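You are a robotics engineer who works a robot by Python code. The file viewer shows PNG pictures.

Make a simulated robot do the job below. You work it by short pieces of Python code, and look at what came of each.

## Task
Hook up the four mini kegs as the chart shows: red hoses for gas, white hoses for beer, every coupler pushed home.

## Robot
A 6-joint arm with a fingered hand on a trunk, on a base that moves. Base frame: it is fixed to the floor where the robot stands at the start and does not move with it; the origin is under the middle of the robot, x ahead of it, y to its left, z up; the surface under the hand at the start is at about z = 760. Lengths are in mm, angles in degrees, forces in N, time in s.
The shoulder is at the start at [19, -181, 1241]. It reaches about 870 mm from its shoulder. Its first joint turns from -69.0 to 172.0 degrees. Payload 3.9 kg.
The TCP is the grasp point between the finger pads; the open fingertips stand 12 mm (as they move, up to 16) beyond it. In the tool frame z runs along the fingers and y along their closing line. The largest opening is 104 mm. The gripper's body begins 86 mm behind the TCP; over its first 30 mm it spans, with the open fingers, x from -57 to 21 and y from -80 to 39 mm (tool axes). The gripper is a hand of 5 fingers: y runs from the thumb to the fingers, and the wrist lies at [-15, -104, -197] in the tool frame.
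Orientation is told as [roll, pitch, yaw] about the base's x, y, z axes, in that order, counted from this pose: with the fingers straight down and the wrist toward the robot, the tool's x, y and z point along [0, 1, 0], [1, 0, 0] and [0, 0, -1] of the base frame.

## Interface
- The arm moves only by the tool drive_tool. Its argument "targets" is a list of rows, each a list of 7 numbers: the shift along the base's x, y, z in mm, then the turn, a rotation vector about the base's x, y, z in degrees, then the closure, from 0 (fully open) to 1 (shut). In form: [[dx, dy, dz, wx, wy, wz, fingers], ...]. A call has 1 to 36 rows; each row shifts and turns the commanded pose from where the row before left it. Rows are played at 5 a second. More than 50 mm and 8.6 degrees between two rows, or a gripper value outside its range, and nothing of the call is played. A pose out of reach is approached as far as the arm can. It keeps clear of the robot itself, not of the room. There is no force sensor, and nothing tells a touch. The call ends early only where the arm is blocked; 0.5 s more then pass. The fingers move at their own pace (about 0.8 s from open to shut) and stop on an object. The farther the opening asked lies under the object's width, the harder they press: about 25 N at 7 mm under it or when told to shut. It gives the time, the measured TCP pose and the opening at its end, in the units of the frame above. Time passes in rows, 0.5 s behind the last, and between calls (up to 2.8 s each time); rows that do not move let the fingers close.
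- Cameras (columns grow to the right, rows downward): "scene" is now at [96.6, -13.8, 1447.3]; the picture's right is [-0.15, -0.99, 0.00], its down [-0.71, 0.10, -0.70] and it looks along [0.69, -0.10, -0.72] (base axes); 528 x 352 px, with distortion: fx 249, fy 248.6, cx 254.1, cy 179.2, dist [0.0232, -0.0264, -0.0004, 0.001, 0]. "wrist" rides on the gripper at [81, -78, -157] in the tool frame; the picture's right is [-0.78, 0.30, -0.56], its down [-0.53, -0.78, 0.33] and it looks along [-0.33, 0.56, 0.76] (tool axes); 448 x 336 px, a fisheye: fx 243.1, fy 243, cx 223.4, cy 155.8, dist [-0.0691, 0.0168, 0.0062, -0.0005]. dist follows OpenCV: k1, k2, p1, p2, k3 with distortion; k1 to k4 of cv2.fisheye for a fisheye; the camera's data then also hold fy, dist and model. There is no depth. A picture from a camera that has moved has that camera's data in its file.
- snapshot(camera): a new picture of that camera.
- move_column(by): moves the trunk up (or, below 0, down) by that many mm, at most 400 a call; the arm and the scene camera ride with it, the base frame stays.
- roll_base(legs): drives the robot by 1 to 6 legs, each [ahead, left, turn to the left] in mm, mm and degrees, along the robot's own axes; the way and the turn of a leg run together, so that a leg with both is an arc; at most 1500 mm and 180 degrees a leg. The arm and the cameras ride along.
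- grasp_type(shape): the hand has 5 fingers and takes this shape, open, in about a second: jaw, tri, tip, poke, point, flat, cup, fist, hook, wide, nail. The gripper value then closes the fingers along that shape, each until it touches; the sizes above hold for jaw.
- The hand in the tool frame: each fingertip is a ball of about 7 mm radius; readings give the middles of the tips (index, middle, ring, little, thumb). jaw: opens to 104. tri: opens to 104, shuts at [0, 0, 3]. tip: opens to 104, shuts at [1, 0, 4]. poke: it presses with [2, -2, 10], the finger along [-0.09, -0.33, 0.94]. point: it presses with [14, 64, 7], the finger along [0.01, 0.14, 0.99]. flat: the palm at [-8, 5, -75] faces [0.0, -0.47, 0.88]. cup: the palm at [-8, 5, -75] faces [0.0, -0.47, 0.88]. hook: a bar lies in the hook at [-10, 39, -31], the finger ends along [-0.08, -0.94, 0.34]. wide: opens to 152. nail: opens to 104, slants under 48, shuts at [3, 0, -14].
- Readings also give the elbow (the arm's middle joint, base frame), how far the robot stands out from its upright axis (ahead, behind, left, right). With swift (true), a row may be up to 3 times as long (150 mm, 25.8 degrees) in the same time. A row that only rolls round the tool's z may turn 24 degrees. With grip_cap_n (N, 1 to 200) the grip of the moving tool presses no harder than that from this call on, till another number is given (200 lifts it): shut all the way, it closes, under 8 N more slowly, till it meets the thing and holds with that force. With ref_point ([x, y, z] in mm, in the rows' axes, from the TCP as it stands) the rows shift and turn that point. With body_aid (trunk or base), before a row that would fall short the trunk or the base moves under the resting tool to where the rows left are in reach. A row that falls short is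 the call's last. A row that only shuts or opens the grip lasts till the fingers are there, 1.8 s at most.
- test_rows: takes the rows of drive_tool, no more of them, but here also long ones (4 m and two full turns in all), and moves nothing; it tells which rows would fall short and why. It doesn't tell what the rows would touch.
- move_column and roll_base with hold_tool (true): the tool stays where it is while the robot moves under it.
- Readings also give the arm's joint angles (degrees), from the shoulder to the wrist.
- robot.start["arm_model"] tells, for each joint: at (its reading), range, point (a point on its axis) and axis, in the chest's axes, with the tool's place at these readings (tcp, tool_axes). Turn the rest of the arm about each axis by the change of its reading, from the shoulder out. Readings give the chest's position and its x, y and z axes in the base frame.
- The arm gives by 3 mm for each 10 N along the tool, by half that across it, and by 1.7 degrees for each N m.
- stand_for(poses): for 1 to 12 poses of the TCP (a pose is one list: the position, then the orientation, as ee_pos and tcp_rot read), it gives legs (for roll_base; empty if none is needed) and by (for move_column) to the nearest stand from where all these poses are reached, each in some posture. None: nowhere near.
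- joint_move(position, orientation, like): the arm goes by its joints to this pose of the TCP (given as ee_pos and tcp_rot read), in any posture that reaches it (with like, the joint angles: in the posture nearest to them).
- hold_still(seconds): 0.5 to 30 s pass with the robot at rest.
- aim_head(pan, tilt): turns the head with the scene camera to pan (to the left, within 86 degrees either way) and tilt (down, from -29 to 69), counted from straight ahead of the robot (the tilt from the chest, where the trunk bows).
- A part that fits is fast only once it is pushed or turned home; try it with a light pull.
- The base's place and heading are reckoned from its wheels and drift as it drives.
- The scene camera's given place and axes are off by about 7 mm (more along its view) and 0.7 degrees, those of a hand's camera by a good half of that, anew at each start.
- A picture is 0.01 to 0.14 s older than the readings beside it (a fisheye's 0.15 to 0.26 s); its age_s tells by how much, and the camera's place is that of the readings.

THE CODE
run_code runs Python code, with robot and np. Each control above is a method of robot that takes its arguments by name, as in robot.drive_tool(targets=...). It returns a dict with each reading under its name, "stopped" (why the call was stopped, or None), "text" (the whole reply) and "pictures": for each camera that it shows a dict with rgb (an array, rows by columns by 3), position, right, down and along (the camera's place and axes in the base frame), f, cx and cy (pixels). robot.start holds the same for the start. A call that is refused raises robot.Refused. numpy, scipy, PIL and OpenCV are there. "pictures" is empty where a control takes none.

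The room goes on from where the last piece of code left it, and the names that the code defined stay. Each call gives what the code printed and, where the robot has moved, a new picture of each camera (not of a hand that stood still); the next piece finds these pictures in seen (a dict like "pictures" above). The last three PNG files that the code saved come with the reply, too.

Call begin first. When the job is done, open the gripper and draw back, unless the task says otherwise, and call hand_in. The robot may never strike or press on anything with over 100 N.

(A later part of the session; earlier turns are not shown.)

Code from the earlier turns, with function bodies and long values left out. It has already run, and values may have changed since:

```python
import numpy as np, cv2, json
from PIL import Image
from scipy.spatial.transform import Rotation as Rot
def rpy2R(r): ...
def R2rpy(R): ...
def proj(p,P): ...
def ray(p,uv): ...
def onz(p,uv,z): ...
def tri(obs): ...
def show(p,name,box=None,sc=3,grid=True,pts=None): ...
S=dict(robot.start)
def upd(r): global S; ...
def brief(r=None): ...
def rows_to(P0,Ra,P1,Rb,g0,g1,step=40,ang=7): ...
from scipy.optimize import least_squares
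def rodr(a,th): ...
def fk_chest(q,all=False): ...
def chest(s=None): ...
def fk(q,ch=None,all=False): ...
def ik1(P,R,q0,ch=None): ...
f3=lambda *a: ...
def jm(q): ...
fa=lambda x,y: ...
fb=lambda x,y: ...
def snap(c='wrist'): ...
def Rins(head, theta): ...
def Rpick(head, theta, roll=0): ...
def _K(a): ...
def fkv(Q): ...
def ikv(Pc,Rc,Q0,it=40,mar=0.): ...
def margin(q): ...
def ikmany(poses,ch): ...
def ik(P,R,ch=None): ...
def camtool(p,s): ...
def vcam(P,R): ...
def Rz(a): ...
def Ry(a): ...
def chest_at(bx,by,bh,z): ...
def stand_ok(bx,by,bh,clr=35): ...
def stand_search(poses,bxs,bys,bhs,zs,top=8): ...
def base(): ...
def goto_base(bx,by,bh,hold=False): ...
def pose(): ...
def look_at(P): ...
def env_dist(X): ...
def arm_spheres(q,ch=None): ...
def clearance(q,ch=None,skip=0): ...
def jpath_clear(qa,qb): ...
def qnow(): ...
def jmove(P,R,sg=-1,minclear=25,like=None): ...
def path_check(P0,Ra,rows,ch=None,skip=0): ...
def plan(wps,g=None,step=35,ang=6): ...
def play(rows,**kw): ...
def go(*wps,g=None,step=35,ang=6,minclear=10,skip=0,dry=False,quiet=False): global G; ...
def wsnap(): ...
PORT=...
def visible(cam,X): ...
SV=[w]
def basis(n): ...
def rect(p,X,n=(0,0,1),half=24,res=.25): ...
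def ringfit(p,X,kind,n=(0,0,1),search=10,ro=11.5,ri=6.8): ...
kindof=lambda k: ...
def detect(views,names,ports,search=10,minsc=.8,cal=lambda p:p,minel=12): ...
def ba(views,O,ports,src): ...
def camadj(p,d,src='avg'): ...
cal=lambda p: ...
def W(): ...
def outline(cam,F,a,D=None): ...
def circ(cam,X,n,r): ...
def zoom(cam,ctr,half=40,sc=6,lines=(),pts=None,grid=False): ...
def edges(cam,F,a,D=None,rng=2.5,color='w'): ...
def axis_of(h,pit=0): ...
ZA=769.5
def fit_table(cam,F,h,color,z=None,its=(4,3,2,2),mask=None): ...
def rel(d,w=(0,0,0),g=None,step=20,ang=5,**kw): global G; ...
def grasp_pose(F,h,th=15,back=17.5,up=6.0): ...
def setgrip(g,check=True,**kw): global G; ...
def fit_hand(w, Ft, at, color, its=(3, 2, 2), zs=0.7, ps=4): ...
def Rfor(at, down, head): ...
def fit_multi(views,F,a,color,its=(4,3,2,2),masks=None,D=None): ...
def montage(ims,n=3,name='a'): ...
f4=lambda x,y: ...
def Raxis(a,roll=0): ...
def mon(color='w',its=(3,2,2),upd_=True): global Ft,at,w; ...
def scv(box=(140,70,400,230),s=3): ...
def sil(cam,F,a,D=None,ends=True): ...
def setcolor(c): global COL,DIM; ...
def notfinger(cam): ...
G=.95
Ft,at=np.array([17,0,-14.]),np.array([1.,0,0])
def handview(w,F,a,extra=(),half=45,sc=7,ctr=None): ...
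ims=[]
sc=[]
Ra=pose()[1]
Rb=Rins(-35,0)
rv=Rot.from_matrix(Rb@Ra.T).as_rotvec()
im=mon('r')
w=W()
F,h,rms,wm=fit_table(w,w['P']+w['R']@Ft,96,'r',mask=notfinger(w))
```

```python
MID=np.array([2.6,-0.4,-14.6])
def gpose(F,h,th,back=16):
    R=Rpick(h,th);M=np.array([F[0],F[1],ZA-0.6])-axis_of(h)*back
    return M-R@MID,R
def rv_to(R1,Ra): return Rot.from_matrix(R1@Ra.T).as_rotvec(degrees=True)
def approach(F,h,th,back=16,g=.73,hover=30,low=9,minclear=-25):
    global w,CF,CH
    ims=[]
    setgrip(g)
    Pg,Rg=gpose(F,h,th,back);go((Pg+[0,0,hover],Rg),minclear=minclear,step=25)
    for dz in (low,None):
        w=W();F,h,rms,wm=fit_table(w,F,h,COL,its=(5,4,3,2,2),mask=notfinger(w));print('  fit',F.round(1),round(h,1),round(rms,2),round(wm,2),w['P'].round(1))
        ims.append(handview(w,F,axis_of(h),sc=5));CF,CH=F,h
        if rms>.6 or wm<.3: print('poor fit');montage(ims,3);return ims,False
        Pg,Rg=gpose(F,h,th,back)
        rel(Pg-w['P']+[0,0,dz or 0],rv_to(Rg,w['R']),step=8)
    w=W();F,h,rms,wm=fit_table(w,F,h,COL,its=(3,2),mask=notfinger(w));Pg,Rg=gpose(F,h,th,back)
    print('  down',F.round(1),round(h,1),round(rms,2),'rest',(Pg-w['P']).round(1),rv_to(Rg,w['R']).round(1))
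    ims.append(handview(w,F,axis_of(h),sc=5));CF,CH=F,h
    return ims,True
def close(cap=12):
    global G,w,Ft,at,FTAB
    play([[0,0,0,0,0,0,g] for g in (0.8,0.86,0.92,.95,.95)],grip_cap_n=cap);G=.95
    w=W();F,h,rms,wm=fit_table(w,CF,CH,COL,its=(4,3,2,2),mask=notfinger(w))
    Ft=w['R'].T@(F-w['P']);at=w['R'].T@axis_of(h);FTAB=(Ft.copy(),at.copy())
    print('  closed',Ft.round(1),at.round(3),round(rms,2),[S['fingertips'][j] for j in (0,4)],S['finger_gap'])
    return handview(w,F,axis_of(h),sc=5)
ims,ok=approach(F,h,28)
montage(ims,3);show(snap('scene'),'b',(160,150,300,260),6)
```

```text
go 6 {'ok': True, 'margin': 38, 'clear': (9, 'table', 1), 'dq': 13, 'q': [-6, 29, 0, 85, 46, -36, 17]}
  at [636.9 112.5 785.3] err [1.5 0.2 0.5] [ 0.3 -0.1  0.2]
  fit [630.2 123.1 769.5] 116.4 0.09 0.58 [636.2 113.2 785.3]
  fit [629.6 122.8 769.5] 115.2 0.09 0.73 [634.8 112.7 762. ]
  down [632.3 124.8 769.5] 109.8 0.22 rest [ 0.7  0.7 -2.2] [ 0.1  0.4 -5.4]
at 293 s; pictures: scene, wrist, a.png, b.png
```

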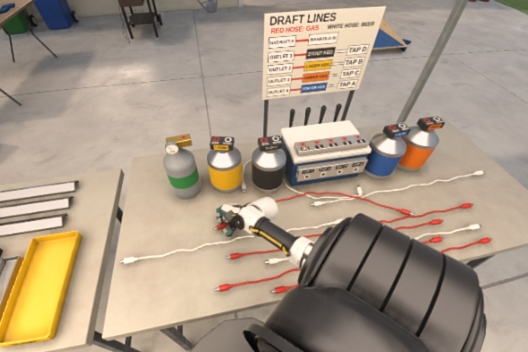

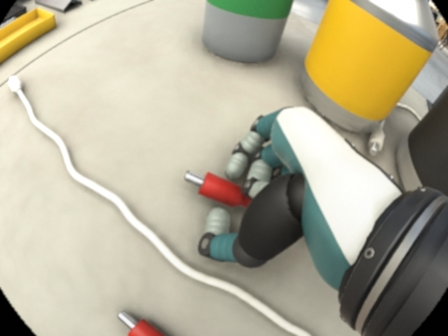

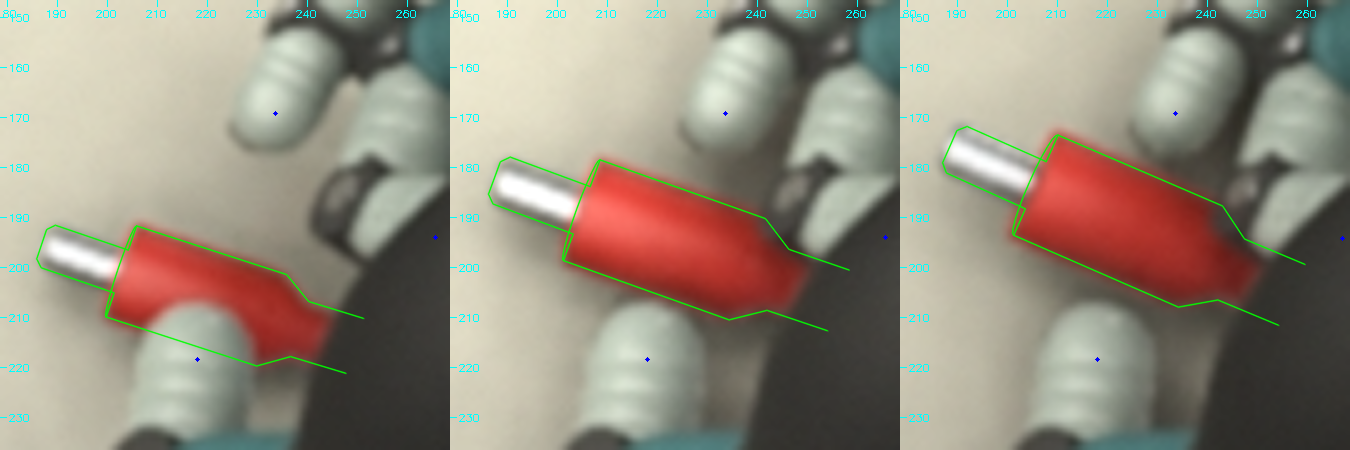

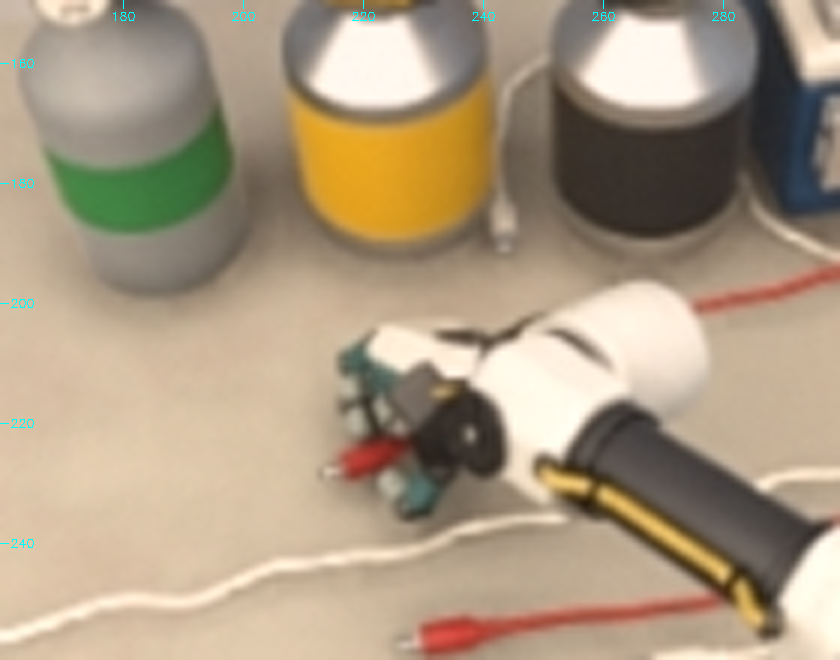

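```python
rel([0,0,25],step=12)
ims,ok=approach(CF,CH+4,20,hover=20)
if ok:
    ims.append(close(12))
    rel([0,0,30],step=8);ims.append(mon('r'))
    rel([10,0,90],step=20);ims.append(mon('r'))
montage(ims,3)
```

```text
go 2 {'ok': True, 'margin': 47, 'clear': (-1, 'table', 1), 'dq': 8, 'q': [-5, 24, 0, 84, 29, -39, 24]}
  at [638.4 114.1 775. ] err [0.3 1.4 0.7] [ 0.1 -0.1 -0.1]
  fit [640.4  96.9 769.5] 116.6 0.0 0.0 [638.5 114.  772.9]
poor fit
at 296 s; pictures: scene, wrist, a.png
```

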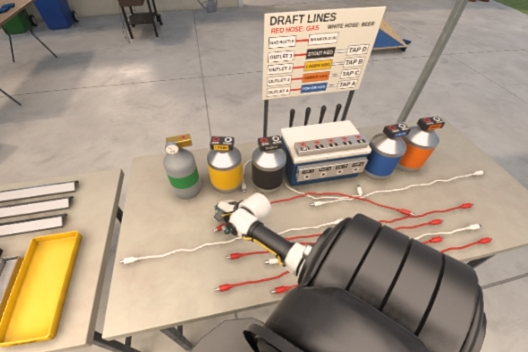

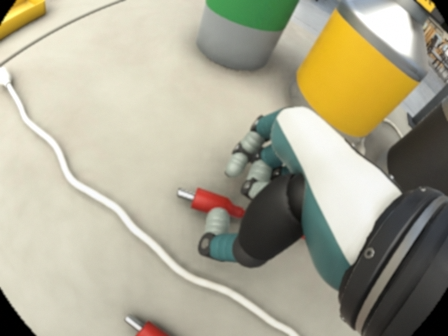

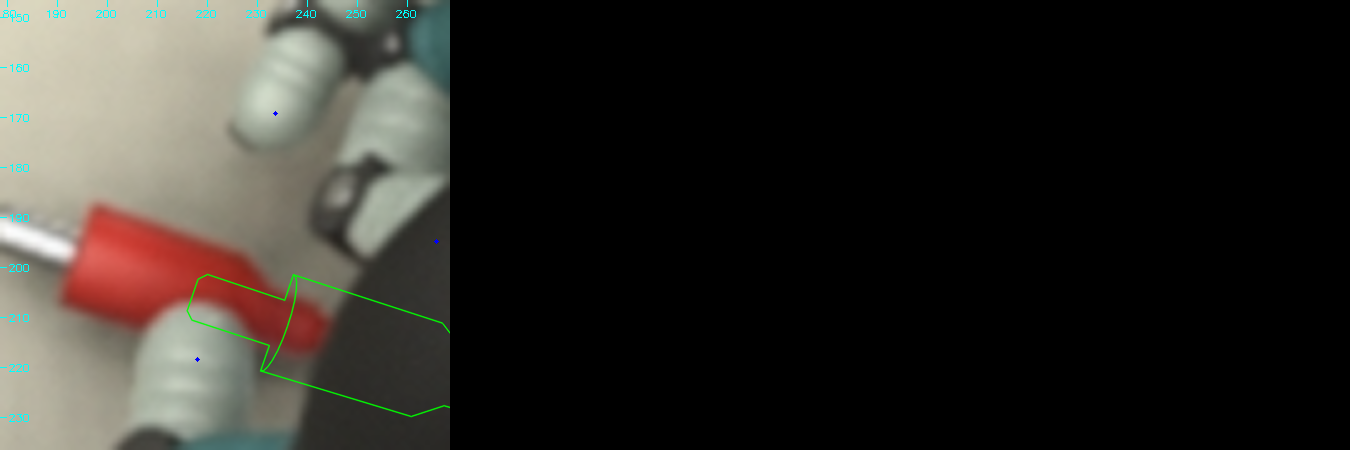

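```python
def feat(im,color):
    im=im.astype(np.float32)
    return (im[...,0]-im[...,1])/(im[...,0]+20)*255 if color=='r' else im.min(2)
def coarse(cam,F,h,color,rad=14,dh=20,z=None):
    z=ZA if z is None else z;res=.5;best=(-9,)
    s=np.arange(-42,18+1e-6,res);t=np.arange(-13,13+1e-6,res);Sg,Tg=np.meshgrid(s,t)
    r=np.interp(Sg,[-60,-42.1,-42,-32,-27,0,.01],[3,3,5,5,8.6,8.6,-1])
    T=(np.abs(Tg)<r).astype(np.float32)
    if color=='w': T=T-.4*((Sg>0)&(Sg<14.5)&(np.abs(Tg)<5.2)&(np.abs(Tg)>2.5))
    T=cv2.GaussianBlur(T.astype(np.float32),(0,0),1.5)
    s2=np.arange(-42-rad,18+rad+1e-6,res);t2=np.arange(-13-rad,13+rad+1e-6,res);S2,T2=np.meshgrid(s2,t2)
    fi=feat(cam['rgb'],color)
    for hh in np.arange(h-dh,h+dh+.1,3):
        a=axis_of(hh);b=axis_of(hh+90)
        uv=proj(cam,np.r_[F[:2],z]+S2.reshape(-1,1)*a+T2.reshape(-1,1)*b).astype(np.float32)
        im=cv2.remap(fi,uv[:,0].reshape(S2.shape),uv[:,1].reshape(S2.shape),cv2.INTER_LINEAR)
        if color=='w':
            lo=np.percentile(im,45);im=np.maximum(im,lo-25)
        c=cv2.matchTemplate(im,T,cv2.TM_CCOEFF_NORMED);j,i=np.unravel_index(np.argmax(c),c.shape)
        if c[j,i]>best[0]: best=(float(c[j,i]),np.r_[F[:2],z]+a*(i*res-rad)+b*(j*res-rad),hh)
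    return best[1],best[2],best[0]
def fit_table(cam,F,h,color,z=None,its=(3,2,2),mask=None):
    z=ZA if z is None else z
    x=np.array([F[0],F[1],h],float);x0=x.copy()
    for rng in its:
        e=edges(cam,np.r_[x[:2],z],axis_of(x[2]),rng=rng,color=color)
        wt=e[2]*np.where(e[3]=='e',.5,1)
        if mask is not None: wt=wt*mask(e[0])
        f=lambda x:np.r_[((proj(cam,sil(cam,np.r_[x[:2],z],axis_of(x[2]))[0])-e[0])*e[1]).sum(1)*wt,(x-x0)*[.08,.08,.04]]
        o=least_squares(f,x,loss='soft_l1',f_scale=.3);x=o.x
    return np.r_[x[:2],z],x[2],float(np.sqrt((o.fun[:-3]**2).sum()/max((wt**2).sum(),1e-6))),float(wt.mean())
def find(cam,F,h,rad=14,dh=20,z=None):
    F,h,sc=coarse(cam,F,h,COL,rad,dh,z)
    return fit_table(cam,F,h,COL,z=z,mask=notfinger(cam))
def approach(F,h,th=18,back=16,g=.73,hover=35,low=9,minclear=-25,go_=True,dz0=0):
    global w,CF,CH
    ims=[]
    setgrip(g)
    if go_: Pg,Rg=gpose(F,h,th,back);go((Pg+[0,0,hover],Rg),minclear=minclear,step=25)
    for dz in (low,None):
        w=W();F,h,rms,wm=find(w,F,h,*((14,20) if dz else (5,6)));print('  fit',F.round(1),round(h,1),round(rms,2),round(wm,2),w['P'].round(1))
        ims.append(handview(w,F,axis_of(h),sc=5));CF,CH=F,h
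        if rms>.6 or wm<.3: print('poor fit');montage(ims,3);return ims,False
        Pg,Rg=gpose(F,h,th,back)
        rel(Pg-w['P']+[0,0,(dz or 0)+dz0],rv_to(Rg,w['R']),step=8)
    w=W();F,h,rms,wm=find(w,F,h,5,6);Pg,Rg=gpose(F,h,th,back)
    rest=Pg-w['P']+[0,0,dz0];rw=rv_to(Rg,w['R'])
    print('  down',F.round(1),round(h,1),round(rms,2),'rest',rest.round(1),rw.round(1))
    ims.append(handview(w,F,axis_of(h),sc=5));CF,CH=F,h
    return ims,bool(np.abs(rest).max()<2.2 and abs(rw[2])<5)
ims,ok=approach(np.array([631,128,ZA]),114,18)
if ok:
    ims.append(close(12))
    rel([0,0,30],step=8);ims.append(mon('r'))
    rel([10,0,90],step=20);ims.append(mon('r'))
montage(ims,3)
```

```text
go 1 {'ok': True, 'margin': 47, 'clear': (15, 'table', 1), 'dq': 4, 'q': [-6, 24, 0, 88, 25, -42, 27]}
  at [635.2 114.9 790.2] err [-1.8 -0.5  1. ] [-0.  -0.2 -0.3]
  fit [625.4 127.5 769.5] 116.7 0.09 0.81 [635.5 115.1 788.4]
  fit [625.4 127.7 769.5] 117.6 0.11 0.69 [631.7 116.2 764.3]
  down [624.8 127.6 769.5] 117.1 0.1 rest [-1.1  0.3 -0.3] [ 0.4  0.3 -0.7]
  closed [19.  -0.2 -9.9] [ 0.954 -0.023  0.3  ] 0.15 [[2.9, 12.1, -14.0], [3.3, -13.5, -16.2]] 11.7
[634. 116. 783.] [ 19.2  -0.1 -10. ] [ 1.2 17.2] 13 [[2.9, 12.1, -14.0], [-7.9, -1.7, -57.3], [3.3, -13.5, -16.2]] 11.5
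[643. 115. 874.] [ 19.5   0.4 -10.1] [ 2.6 16.8] 13 [[3.6, 11.8, -14.6], [-7.9, -1.7, -57.3], [3.3, -13.5, -16.2]] 11.5
at 306 s; pictures: scene, wrist, a.png
```

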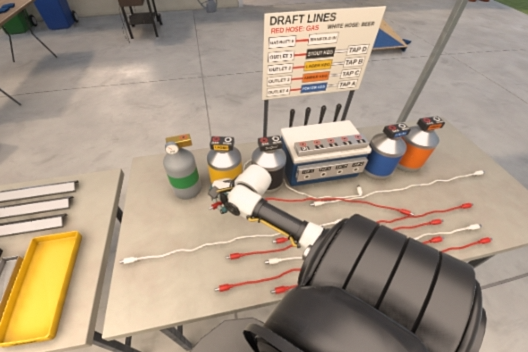

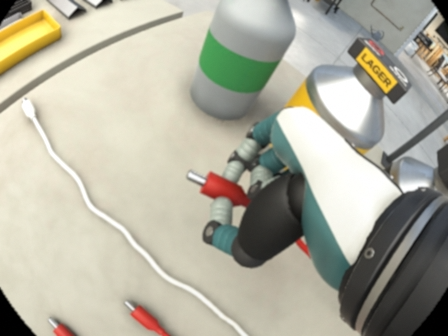

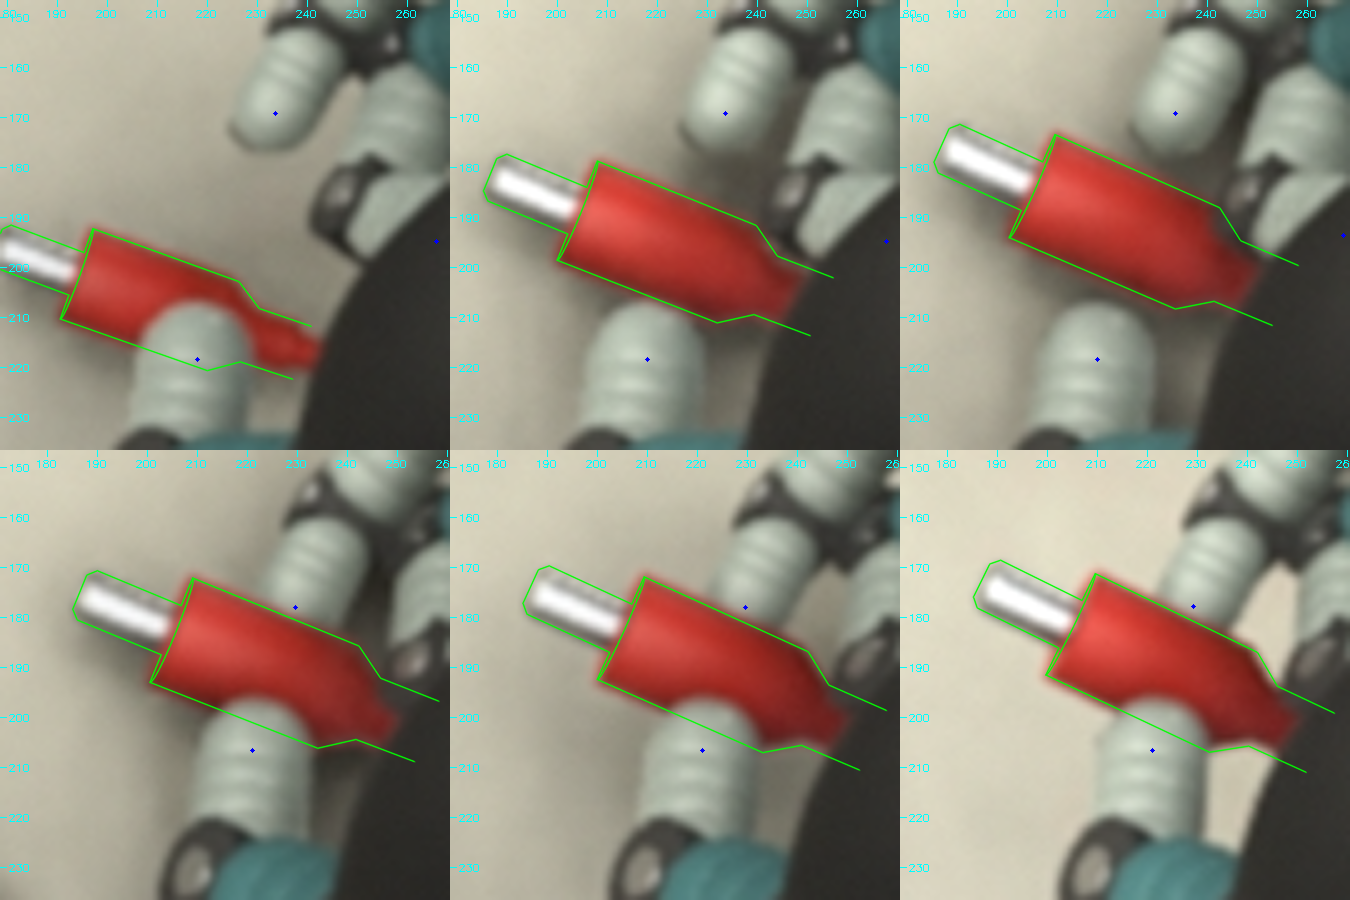

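```python
SVc=[cal(p) for p in SV]
gc=tri([(SVc[0],(167,49)),(SVc[1],(55,235)),(SVc[8],(215,49))]);print(gc)
ims=[zoom(SVc[i],proj(SVc[i],[815,240,1015])[0],45,5,[circ(SVc[i],gc[0],[-1,-.3,.5],20)],None,True) for i in (0,1,3,8)]
montage(ims,2)
im=rect(SVc[3],np.array([820,240,1018.5]),half=60,res=.25);Image.fromarray(im).save('b.png')
```

```text
(array([ 792.62230361,  248.33343655, 1006.56666359]), [array([ 0.4, -1. ]), array([ 1.2, -2.2]), array([-0.8, -2.3])])
at 306 s; pictures: a.png, b.png
```

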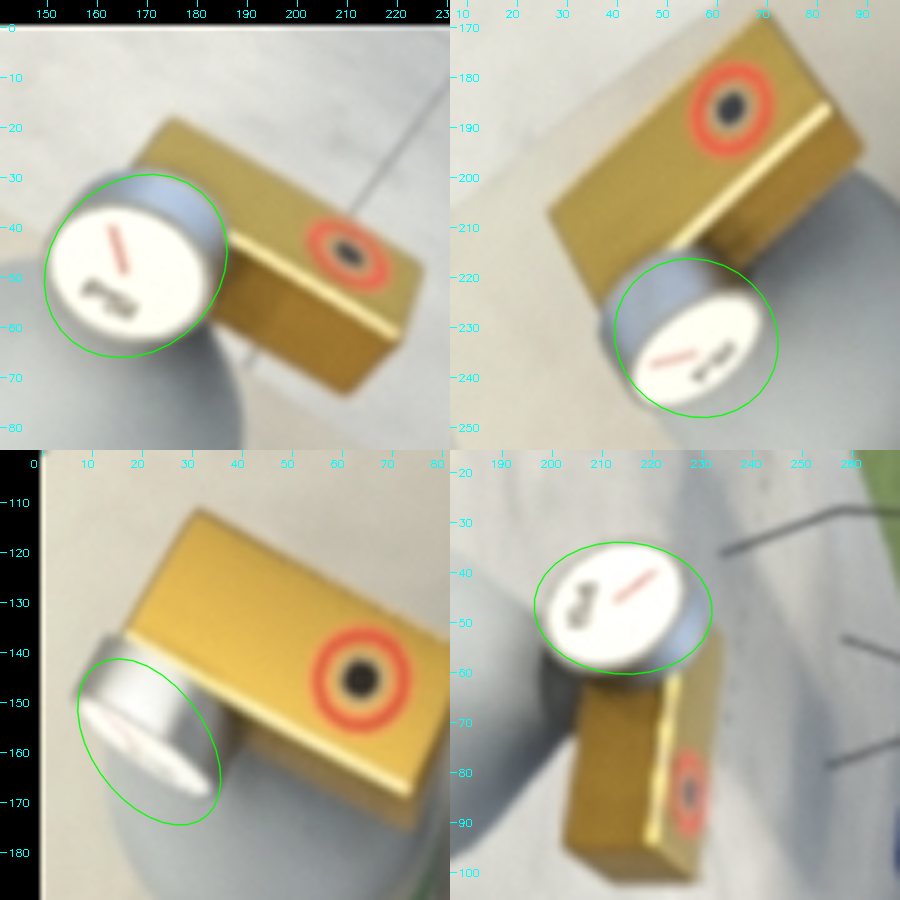

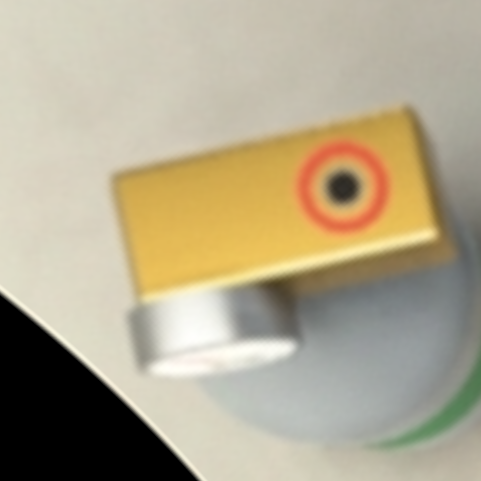

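```python
HS=[((3,14,-14),8),((-9,8,-36),9),((3,-14,-15),9),((6,32,-22),10),((-28,20,-45),11),((1,-38,-24),12),((9,38,-52),12),((-45,25,-55),12),((0,-40,-60),20),((-15,0,-80),40),((-15,-35,-110),42),((-15,-70,-150),48),((-15,-104,-197),55),((81,-79,-159),28),((55,-85,-170),25)]
def Rdown(at,head,down=(0,0,-1.)):
    th=np.degrees(np.arctan2(at[2],at[0]));R=Rins(head,th);a=R@at;down=np.array(down,float);v=np.cross(a,down);s=np.linalg.norm(v)
    return (rodr(v/s,np.arctan2(s,a@down)) if s>1e-9 else np.eye(3))@R
def tip_t(): return Ft+at*14.5
def over(X,R,hgt,n=(0,0,1.)): return np.array(X)+np.array(n)*hgt-R@tip_t()
Xp=PORT['gas'];hd=-25
Rb=Rdown(at,hd);Ra=pose()[1];rv=Rot.from_matrix(Rb@Ra.T).as_rotvec()
Rh=Rot.from_rotvec(rv*.5).as_matrix()@Ra
go(([660,160,1000],Rh),([720,200,1110],Rb),(over(Xp,Rb,80),None),(over(Xp,Rb,-14),None),dry=True,skip=3)
go(([660,160,1000],Rh),([720,200,1110],Rb),step=25,ang=6);ims=[mon('r')]
Rb=Rdown(at,hd)
go((over(Xp,Rb,80),Rb),step=20);ims.append(mon('r'))
uv,sc,Wp=ringfit(w,Xp,'r');print(uv,sc,(Wp-Xp).round(1),proj(w,Xp))
ims.append(zoom(w,uv,45,5,[circ(w,Xp,(0,0,1),11.5)]))
montage(ims,3);show(snap('scene'),'b',(130,80,330,230),6)
```

```text
go 25 {'ok': True, 'margin': 21, 'clear': (4, 'gas', 3), 'dq': 8, 'q': [29, 11, 0, 64, -47, -34, -22]}
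go 18 {'ok': True, 'margin': 21, 'clear': (77, 'lager', 7), 'dq': 6, 'q': [17, -2, 0, 101, -43, -54, -45]}
  at [ 721.8  200.1 1108.6] err [ 1.8  0.1 -1.4] [-0.1  0.   0.1]
[ 721.  200. 1109.] [ 21.2   2.8 -10.3] [ 9.7 15.7] 13 [[3.6, 11.8, -14.6], [-7.9, -1.7, -57.3], [4.0, -14.1, -14.8]] 11.4
go 7 {'ok': True, 'margin': 24, 'clear': (89, 'gas', 3), 'dq': 4, 'q': [35, 10, 0, 76, -32, -51, -48]}
  at [ 844.4  206.6 1132.1] err [-2.8 -1.3  1.3] [ 0.1  0.2 -0.2]
[ 845.  208. 1131.] [ 23.3   2.8 -10.3] [ 9.8 15.7] 0 [[3.1, 10.6, -13.9], [-8.3, -1.8, -59.1], [3.2, -13.2, -15.8]] 8.7
[107.64888923 111.7130634 ] 0.8662545084953308 [-0.3  1.2  0. ] [[106.91312641 113.05262808]]
at 316 s; pictures: scene, wrist, a.png, b.png
```

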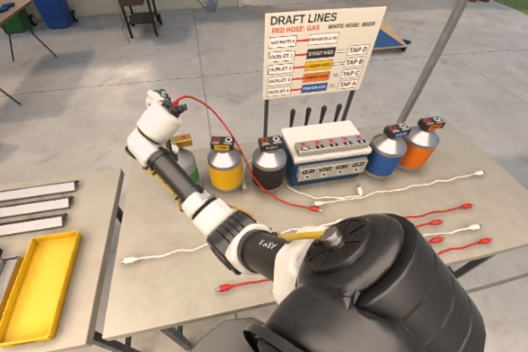

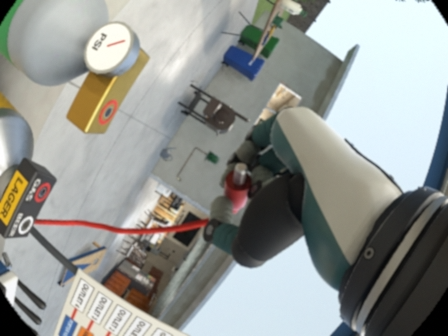

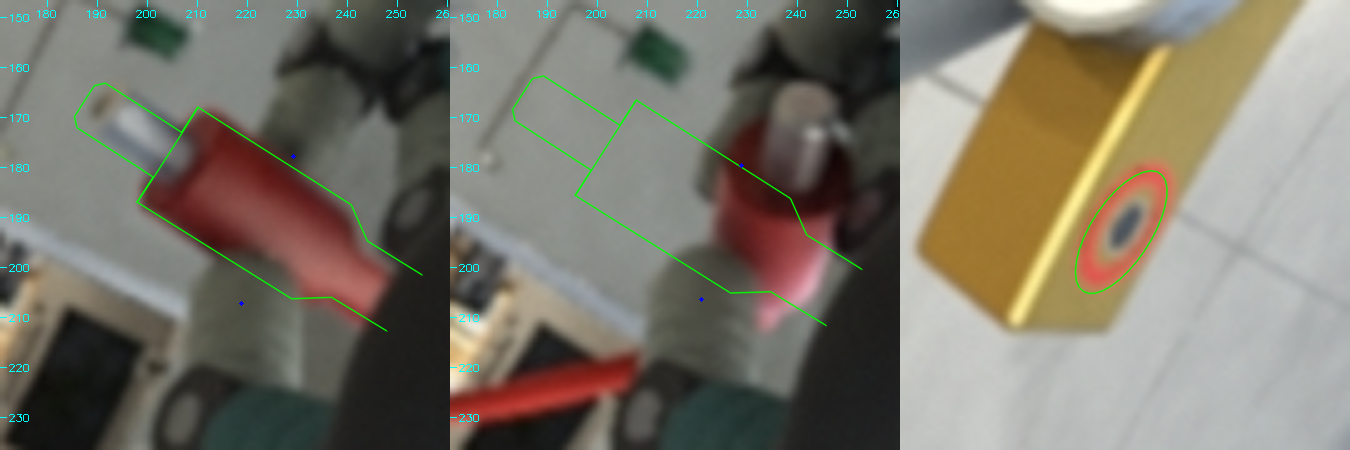

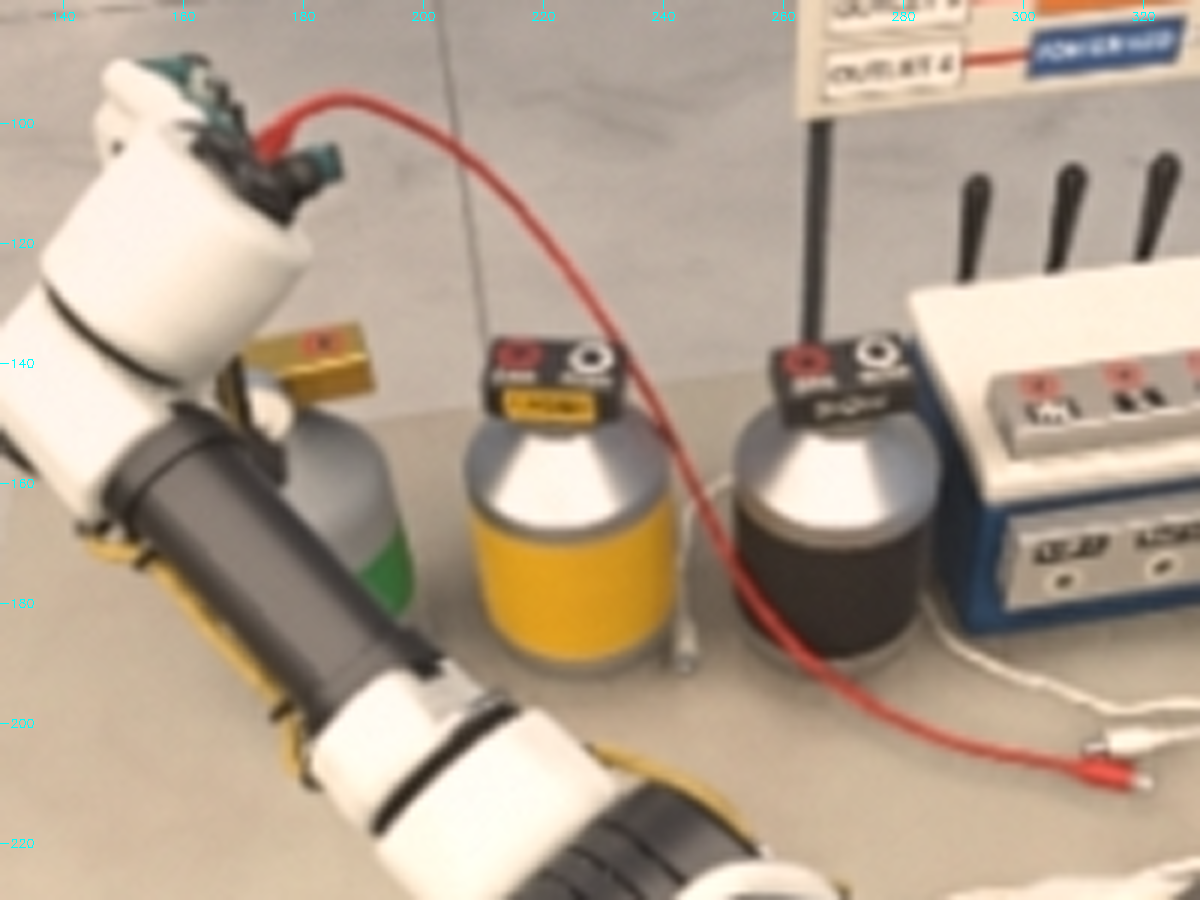

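```python
go(([730,190,1090],None),([650,150,950],Rh),([630,130,830],Rpick(100,0)),step=30,ang=7)
ims=[mon('r',upd_=False)]
go(([630,150,790],None),minclear=0)
ims.append(mon('r',upd_=False));montage(ims,2);show(snap('scene'),'b',(130,120,380,270),5)
```

```text
go 20 {'ok': True, 'margin': 23, 'clear': (76, 'table', 2), 'dq': 7, 'q': [0, 10, 0, 93, -14, -64, 42]}
  at [630.8 131.5 830.5] err [0.8 1.5 0.5] [ 0.2 -0.2 -0.1]
[630. 132. 830.] [ 23.1   2.7 -10.3] [ 9.8 15.7] 0 [[4.6, 9.7, -12.8], [-8.2, -2.7, -54.4], [3.1, -11.7, -13.9]] 5.7
go 2 {'ok': True, 'margin': 30, 'clear': (36, 'table', 2), 'dq': 6, 'q': [3, 7, 0, 82, -18, -56, 44]}
  at [627.5 149.2 788.6] err [-2.5 -0.8 -1.4] 
[628. 149. 789.] [ 22.6   5.1 -10.4] [ 9.  16.1] 2 [[3.5, 10.4, -12.6], [-8.6, -4.3, -54.0], [1.9, -13.1, -15.5]] 5.9
at 327 s; pictures: scene, wrist, a.png, b.png
```

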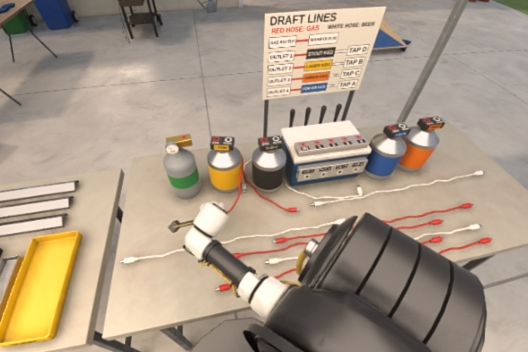

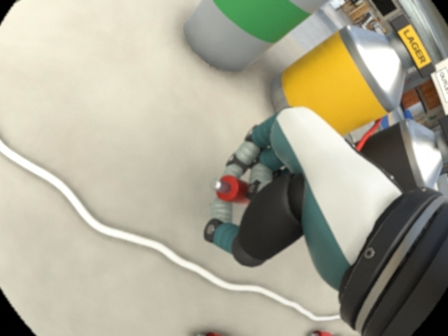

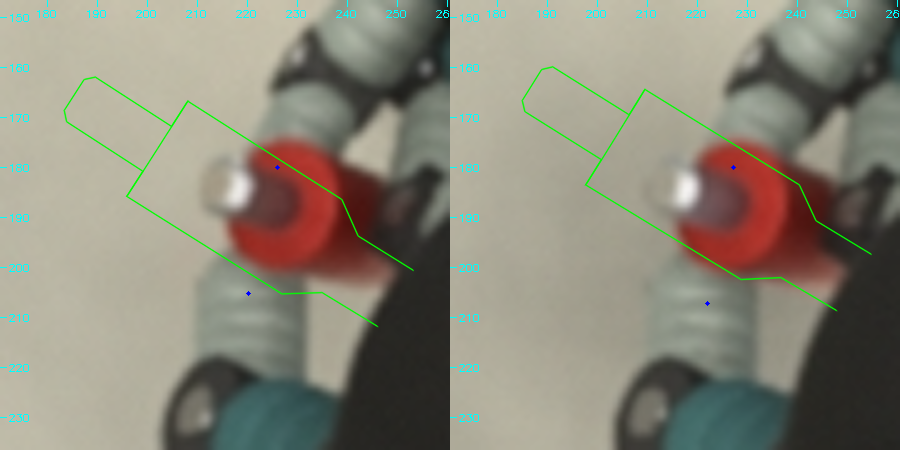

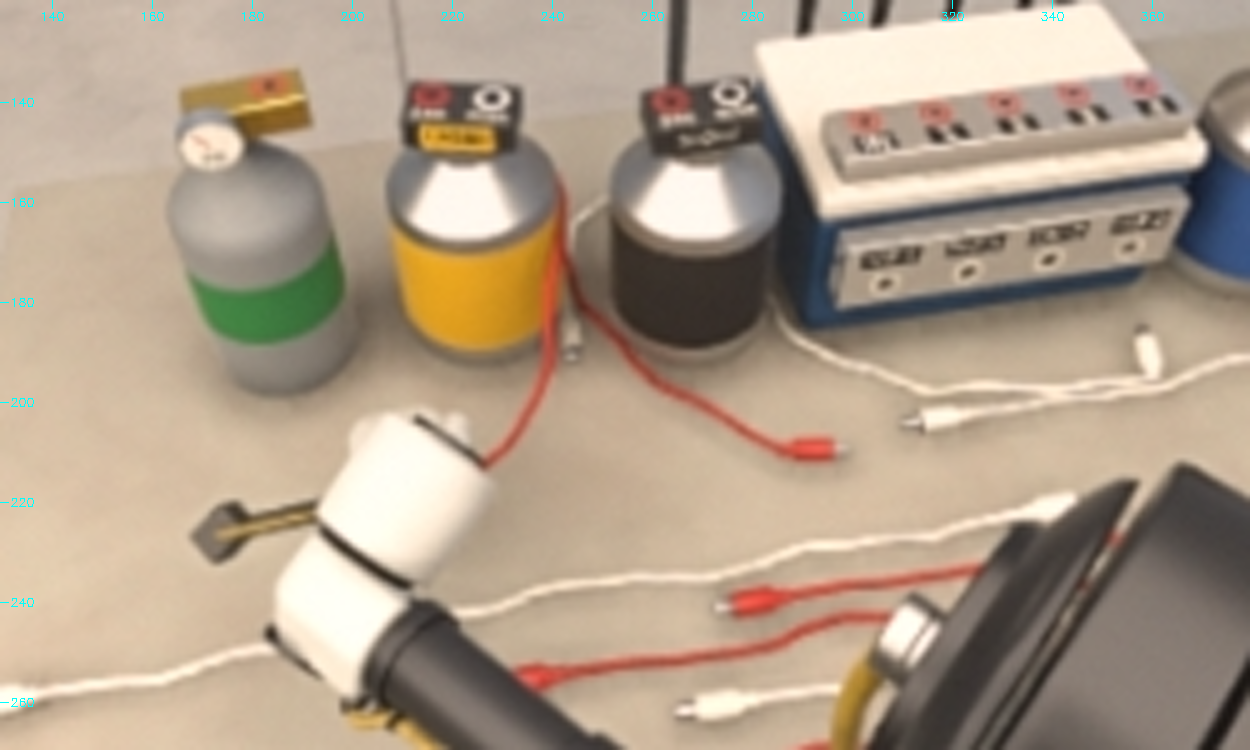

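```python
go(([620,280,790],Rpick(100,0)),dry=True)
go(([620,270,790],Rpick(100,0)),minclear=0,step=20)
go(([620,270,772],None),minclear=-10,step=10)
setgrip(.6);rel([0,0,60]);w=W()
show(snap('scene'),'b',(100,120,380,270),5)
```

```text
go 4 {'ok': True, 'margin': 17, 'clear': (35, 'table', 2), 'dq': 7, 'q': [19, -6, 0, 61, -34, -53, 51]}
go 7 {'ok': True, 'margin': 18, 'clear': (35, 'table', 2), 'dq': 3, 'q': [18, -5, 0, 63, -33, -53, 50]}
  at [621.1 269.3 791.4] err [ 1.1 -0.7  1.4] [ 0.1 -0.1 -0.1]
go 2 {'ok': True, 'margin': 18, 'clear': (18, 'table', 2), 'dq': 3, 'q': [18, -5, 0, 59, -34, -50, 52]}
  at [621.5 269.5 773.2] err [ 1.5 -0.5  1.2]
at 333 s; pictures: scene, wrist, b.png
```

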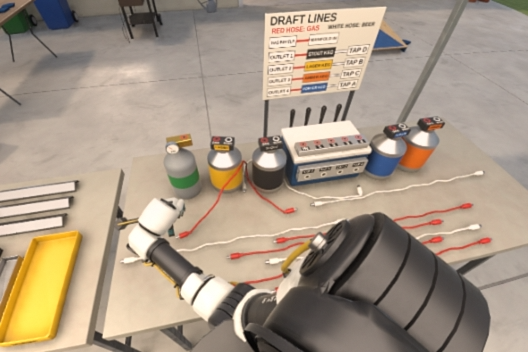

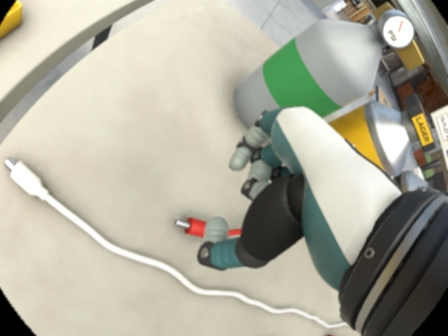

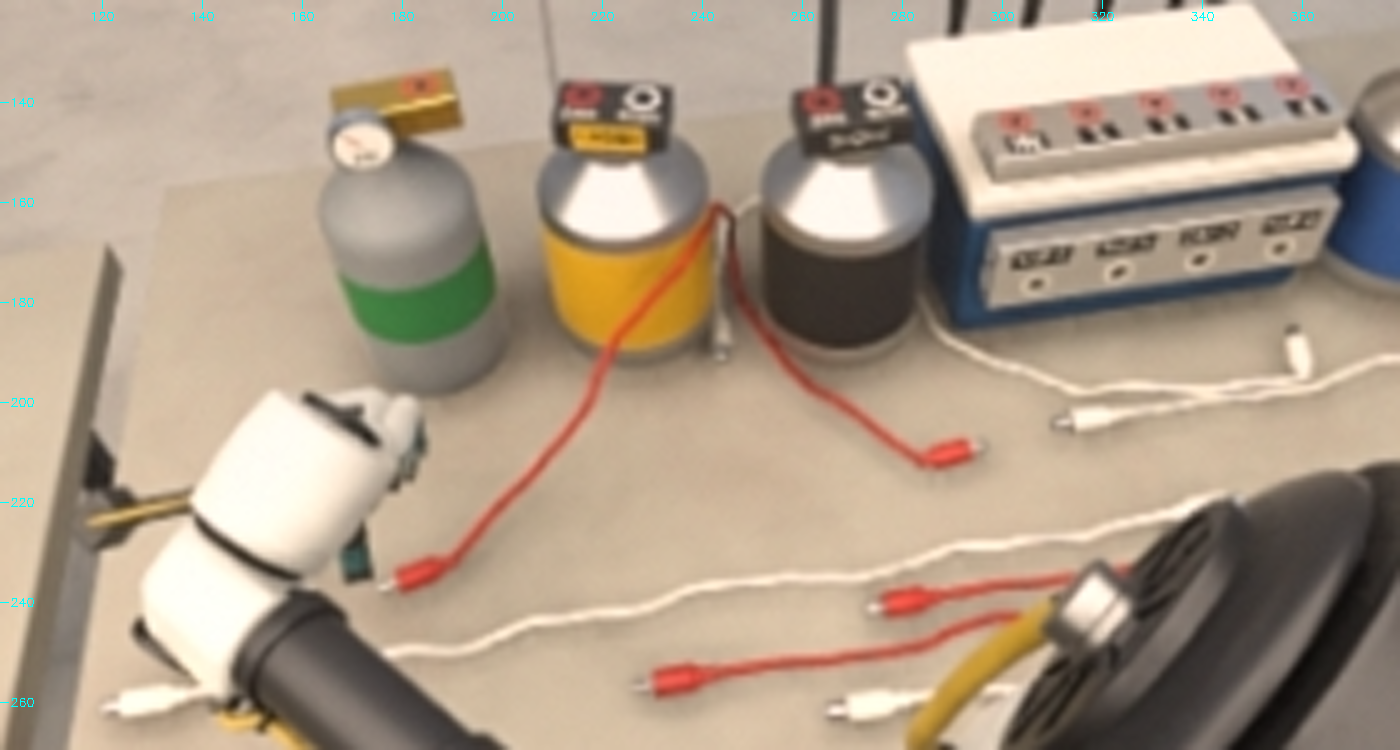

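```python
def guess(cam,tip_uv,rear_uv,z=None):
    z=ZA if z is None else z
    A,B=onz(cam,[tip_uv,rear_uv],z);d=A-B;h=np.degrees(np.arctan2(d[1],d[0]))
    return A-axis_of(h)*14.5,h
F,h=guess(w,(176,222),(215,230));print(F,h)
ims,ok=approach(F,h,15)
if ok:
    ims.append(close(22))
    rel([0,0,30],step=8);ims.append(mon('r'))
    rel([0,0,90],step=20);ims.append(mon('r'))
montage(ims,3)
```

```text
[608.7489135  255.68607309 769.5       ] 114.73104751814014
go 4 {'ok': True, 'margin': 20, 'clear': (35, 'table', 2), 'dq': 10, 'q': [8, 5, 0, 79, 4, -47, 26]}
  at [614.2 241.7 788.8] err [-1.1 -0.8 -0.3] [ 0.4 -0.1  0.3]
  fit [607.3 255.9 769.5] 111.5 0.09 0.85 [614.5 241.9 788.1]
  fit [608.1 256.8 769.5] 112.0 0.16 0.73 [613.6 243.2 764.3]
  down [609.8 258.4 769.5] 105.9 0.28 rest [-0.8  1.1 -0. ] [-0.3  0.1 -6.1]
at 340 s; pictures: scene, wrist, a.png
```

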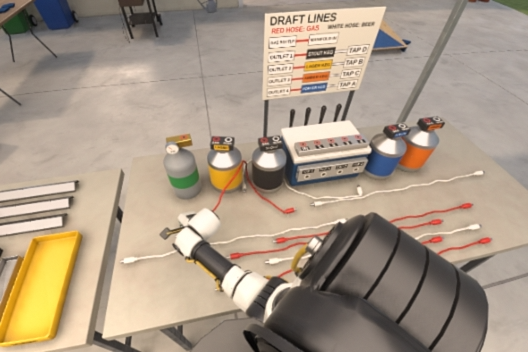

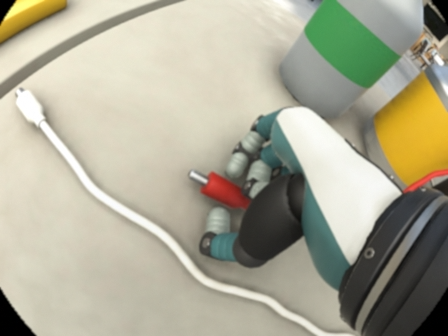

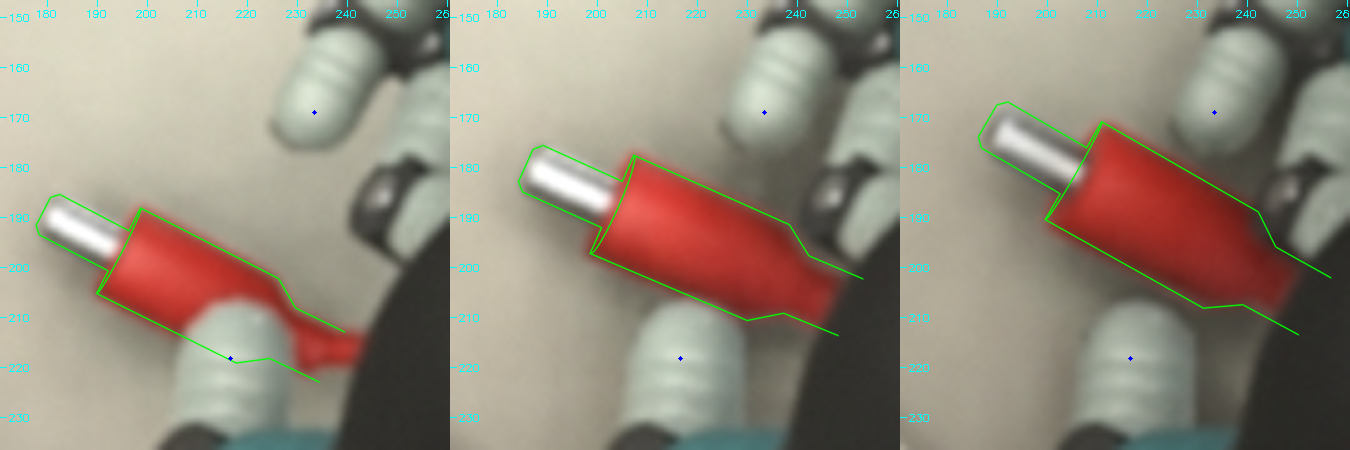

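```python
ims=[close(22)]
rel([0,0,30],step=8);ims.append(mon('r'))
rel([0,0,90],step=20);ims.append(mon('r'))
montage(ims,3)
for hd in (0,10,20):
    Rb=Rdown(at,hd);Ra=pose()[1];Rm=Rpick(100,0,0);Rm=Rpick(100,10,45)
    print(hd,(Rm[:,2]).round(2));go(([650,200,950],Rm),([720,190,1070],Rb),(over(Xp,Rb,50),None),(over(Xp,Rb,-14),None),dry=True,skip=3)
```

```text
closed [ 20.5  -0.6 -10.1] [ 0.953 -0.158  0.259] 0.36 [[8.9, 13.0, -14.0], [1.0, -10.7, -16.4]] 11.0
[613. 243. 783.] [ 20.5  -0.5 -10.2] [-9.5 15.1] 12 [[8.9, 13.0, -14.0], [-8.8, -2.2, -59.5], [1.0, -10.7, -16.4]] 11.0
[614. 242. 874.] [ 20.5  -0.5 -10.3] [-9.5 15. ] 12 [[8.9, 13.0, -14.0], [-8.8, -2.2, -59.5], [1.0, -10.7, -16.4]] 11.0
0 [-0.72  0.05 -0.7 ]
go 37 {'ok': True, 'margin': 7, 'clear': (11, 'gas', 3), 'dq': 8, 'q': [19, 21, 0, 78, 9, -15, -63]}
10 [-0.72  0.05 -0.7 ]
go 38 {'ok': True, 'margin': 7, 'clear': (11, 'gas', 3), 'dq': 8, 'q': [18, 28, 0, 82, 48, -19, -95]}
20 [-0.72  0.05 -0.7 ]
go 39 {'ok': True, 'margin': 7, 'clear': (11, 'gas', 3), 'dq': 10, 'q': [20, 35, 0, 79, 83, -26, -122]}
at 346 s; pictures: scene, wrist, a.png
```

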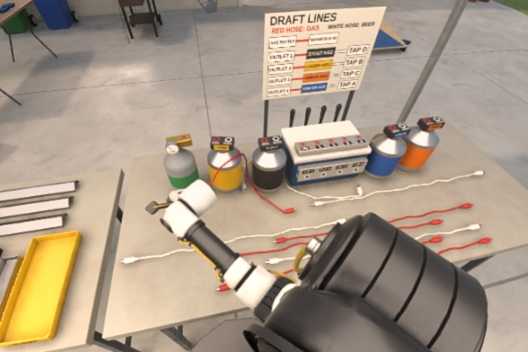

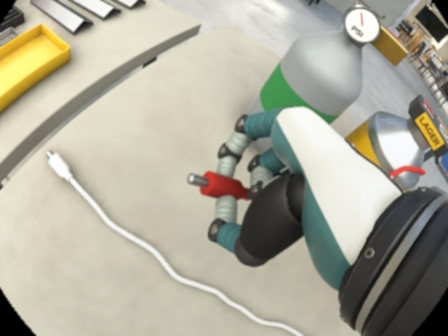

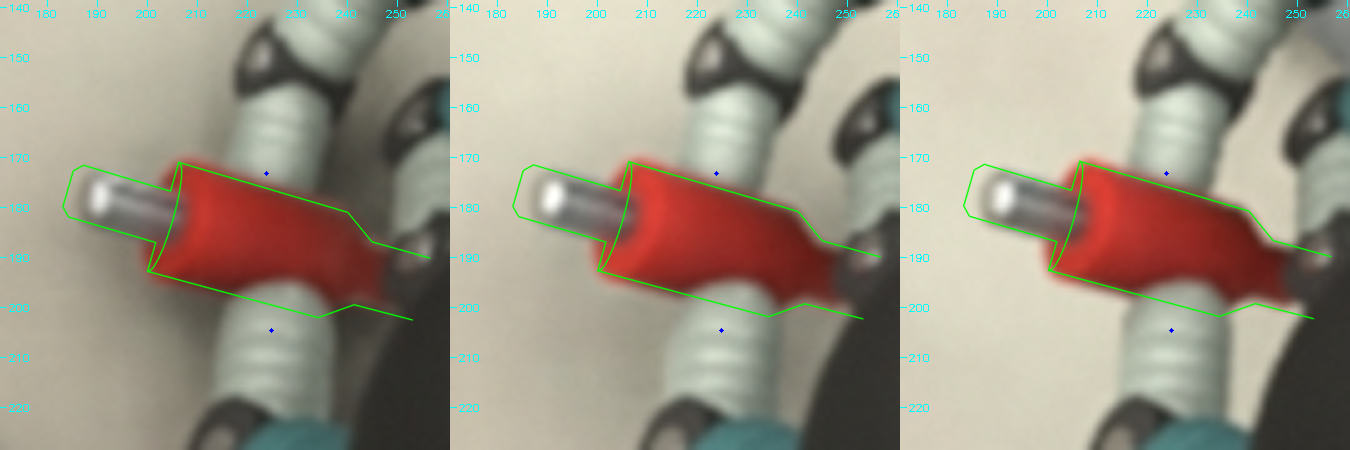

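```python
def putdown(P=None,R=None,g=.65,up=50):
    global w
    if P is not None: go((np.r_[P[:2],800],R),minclear=-5,step=25)
    w=W();M=w['P']+w['R']@MID
    rel([0,0,ZA+2-M[2]],step=10)
    setgrip(g);rel([0,0,up],step=20);w=W()
    return w['P']+w['R']@Ft-[0,0,up]
Fg=putdown([610,310],Rpick(112,5))
F,h,rms,wm=find(w,Fg,112,25,30);print(F,h,rms,wm)
ims,ok=approach(F,h,3)
if ok:
    ims.append(close(13))
    rel([0,0,30],step=8);ims.append(mon('r'))
montage(ims,3);show(snap('scene'),'b',(100,120,380,270),4)
```

```text
go 4 {'ok': True, 'margin': 18, 'clear': (46, 'table', 2), 'dq': 9, 'q': [18, -5, 0, 66, -21, -50, 34]}
  at [610.4 310.1 800.8] err [0.4 0.1 0.8] [-0.3  0.1 -0.4]
[590.24040522 332.84527449 769.5       ] 143.86409877836383 0.14103999488627267 1.0
go 6 {'ok': True, 'margin': 18, 'clear': (35, 'table', 2), 'dq': 8, 'q': [21, -1, 0, 65, 8, -50, -10]}
  at [604.2 324.1 790. ] err [-0.7  1.4  0.8] [0.3 0.2 0.2]
  fit [590.7 333.5 769.5] 143.5 0.14 0.96 [604.5 324.1 790.2]
  fit [588.7 333.1 769.5] 143.8 0.13 0.81 [605.  322.6 761.7]
  down [590.  333.7 769.5] 143.0 0.21 rest [-1.  -0.2 -0.1] [-0.1  0.5 -1.1]
  closed [ 19.9  -0.5 -14.3] [ 0.999 -0.002  0.047] 0.16 [[3.7, 12.7, -14.0], [2.9, -13.9, -16.4]] 12.0
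[605. 323. 784.] [ 20.   -0.5 -14.4] [-1.  3.] 12 [[3.7, 12.7, -14.0], [-8.1, -1.9, -58.0], [2.9, -13.9, -16.4]] 11.9
at 363 s; pictures: scene, wrist, a.png, b.png
```

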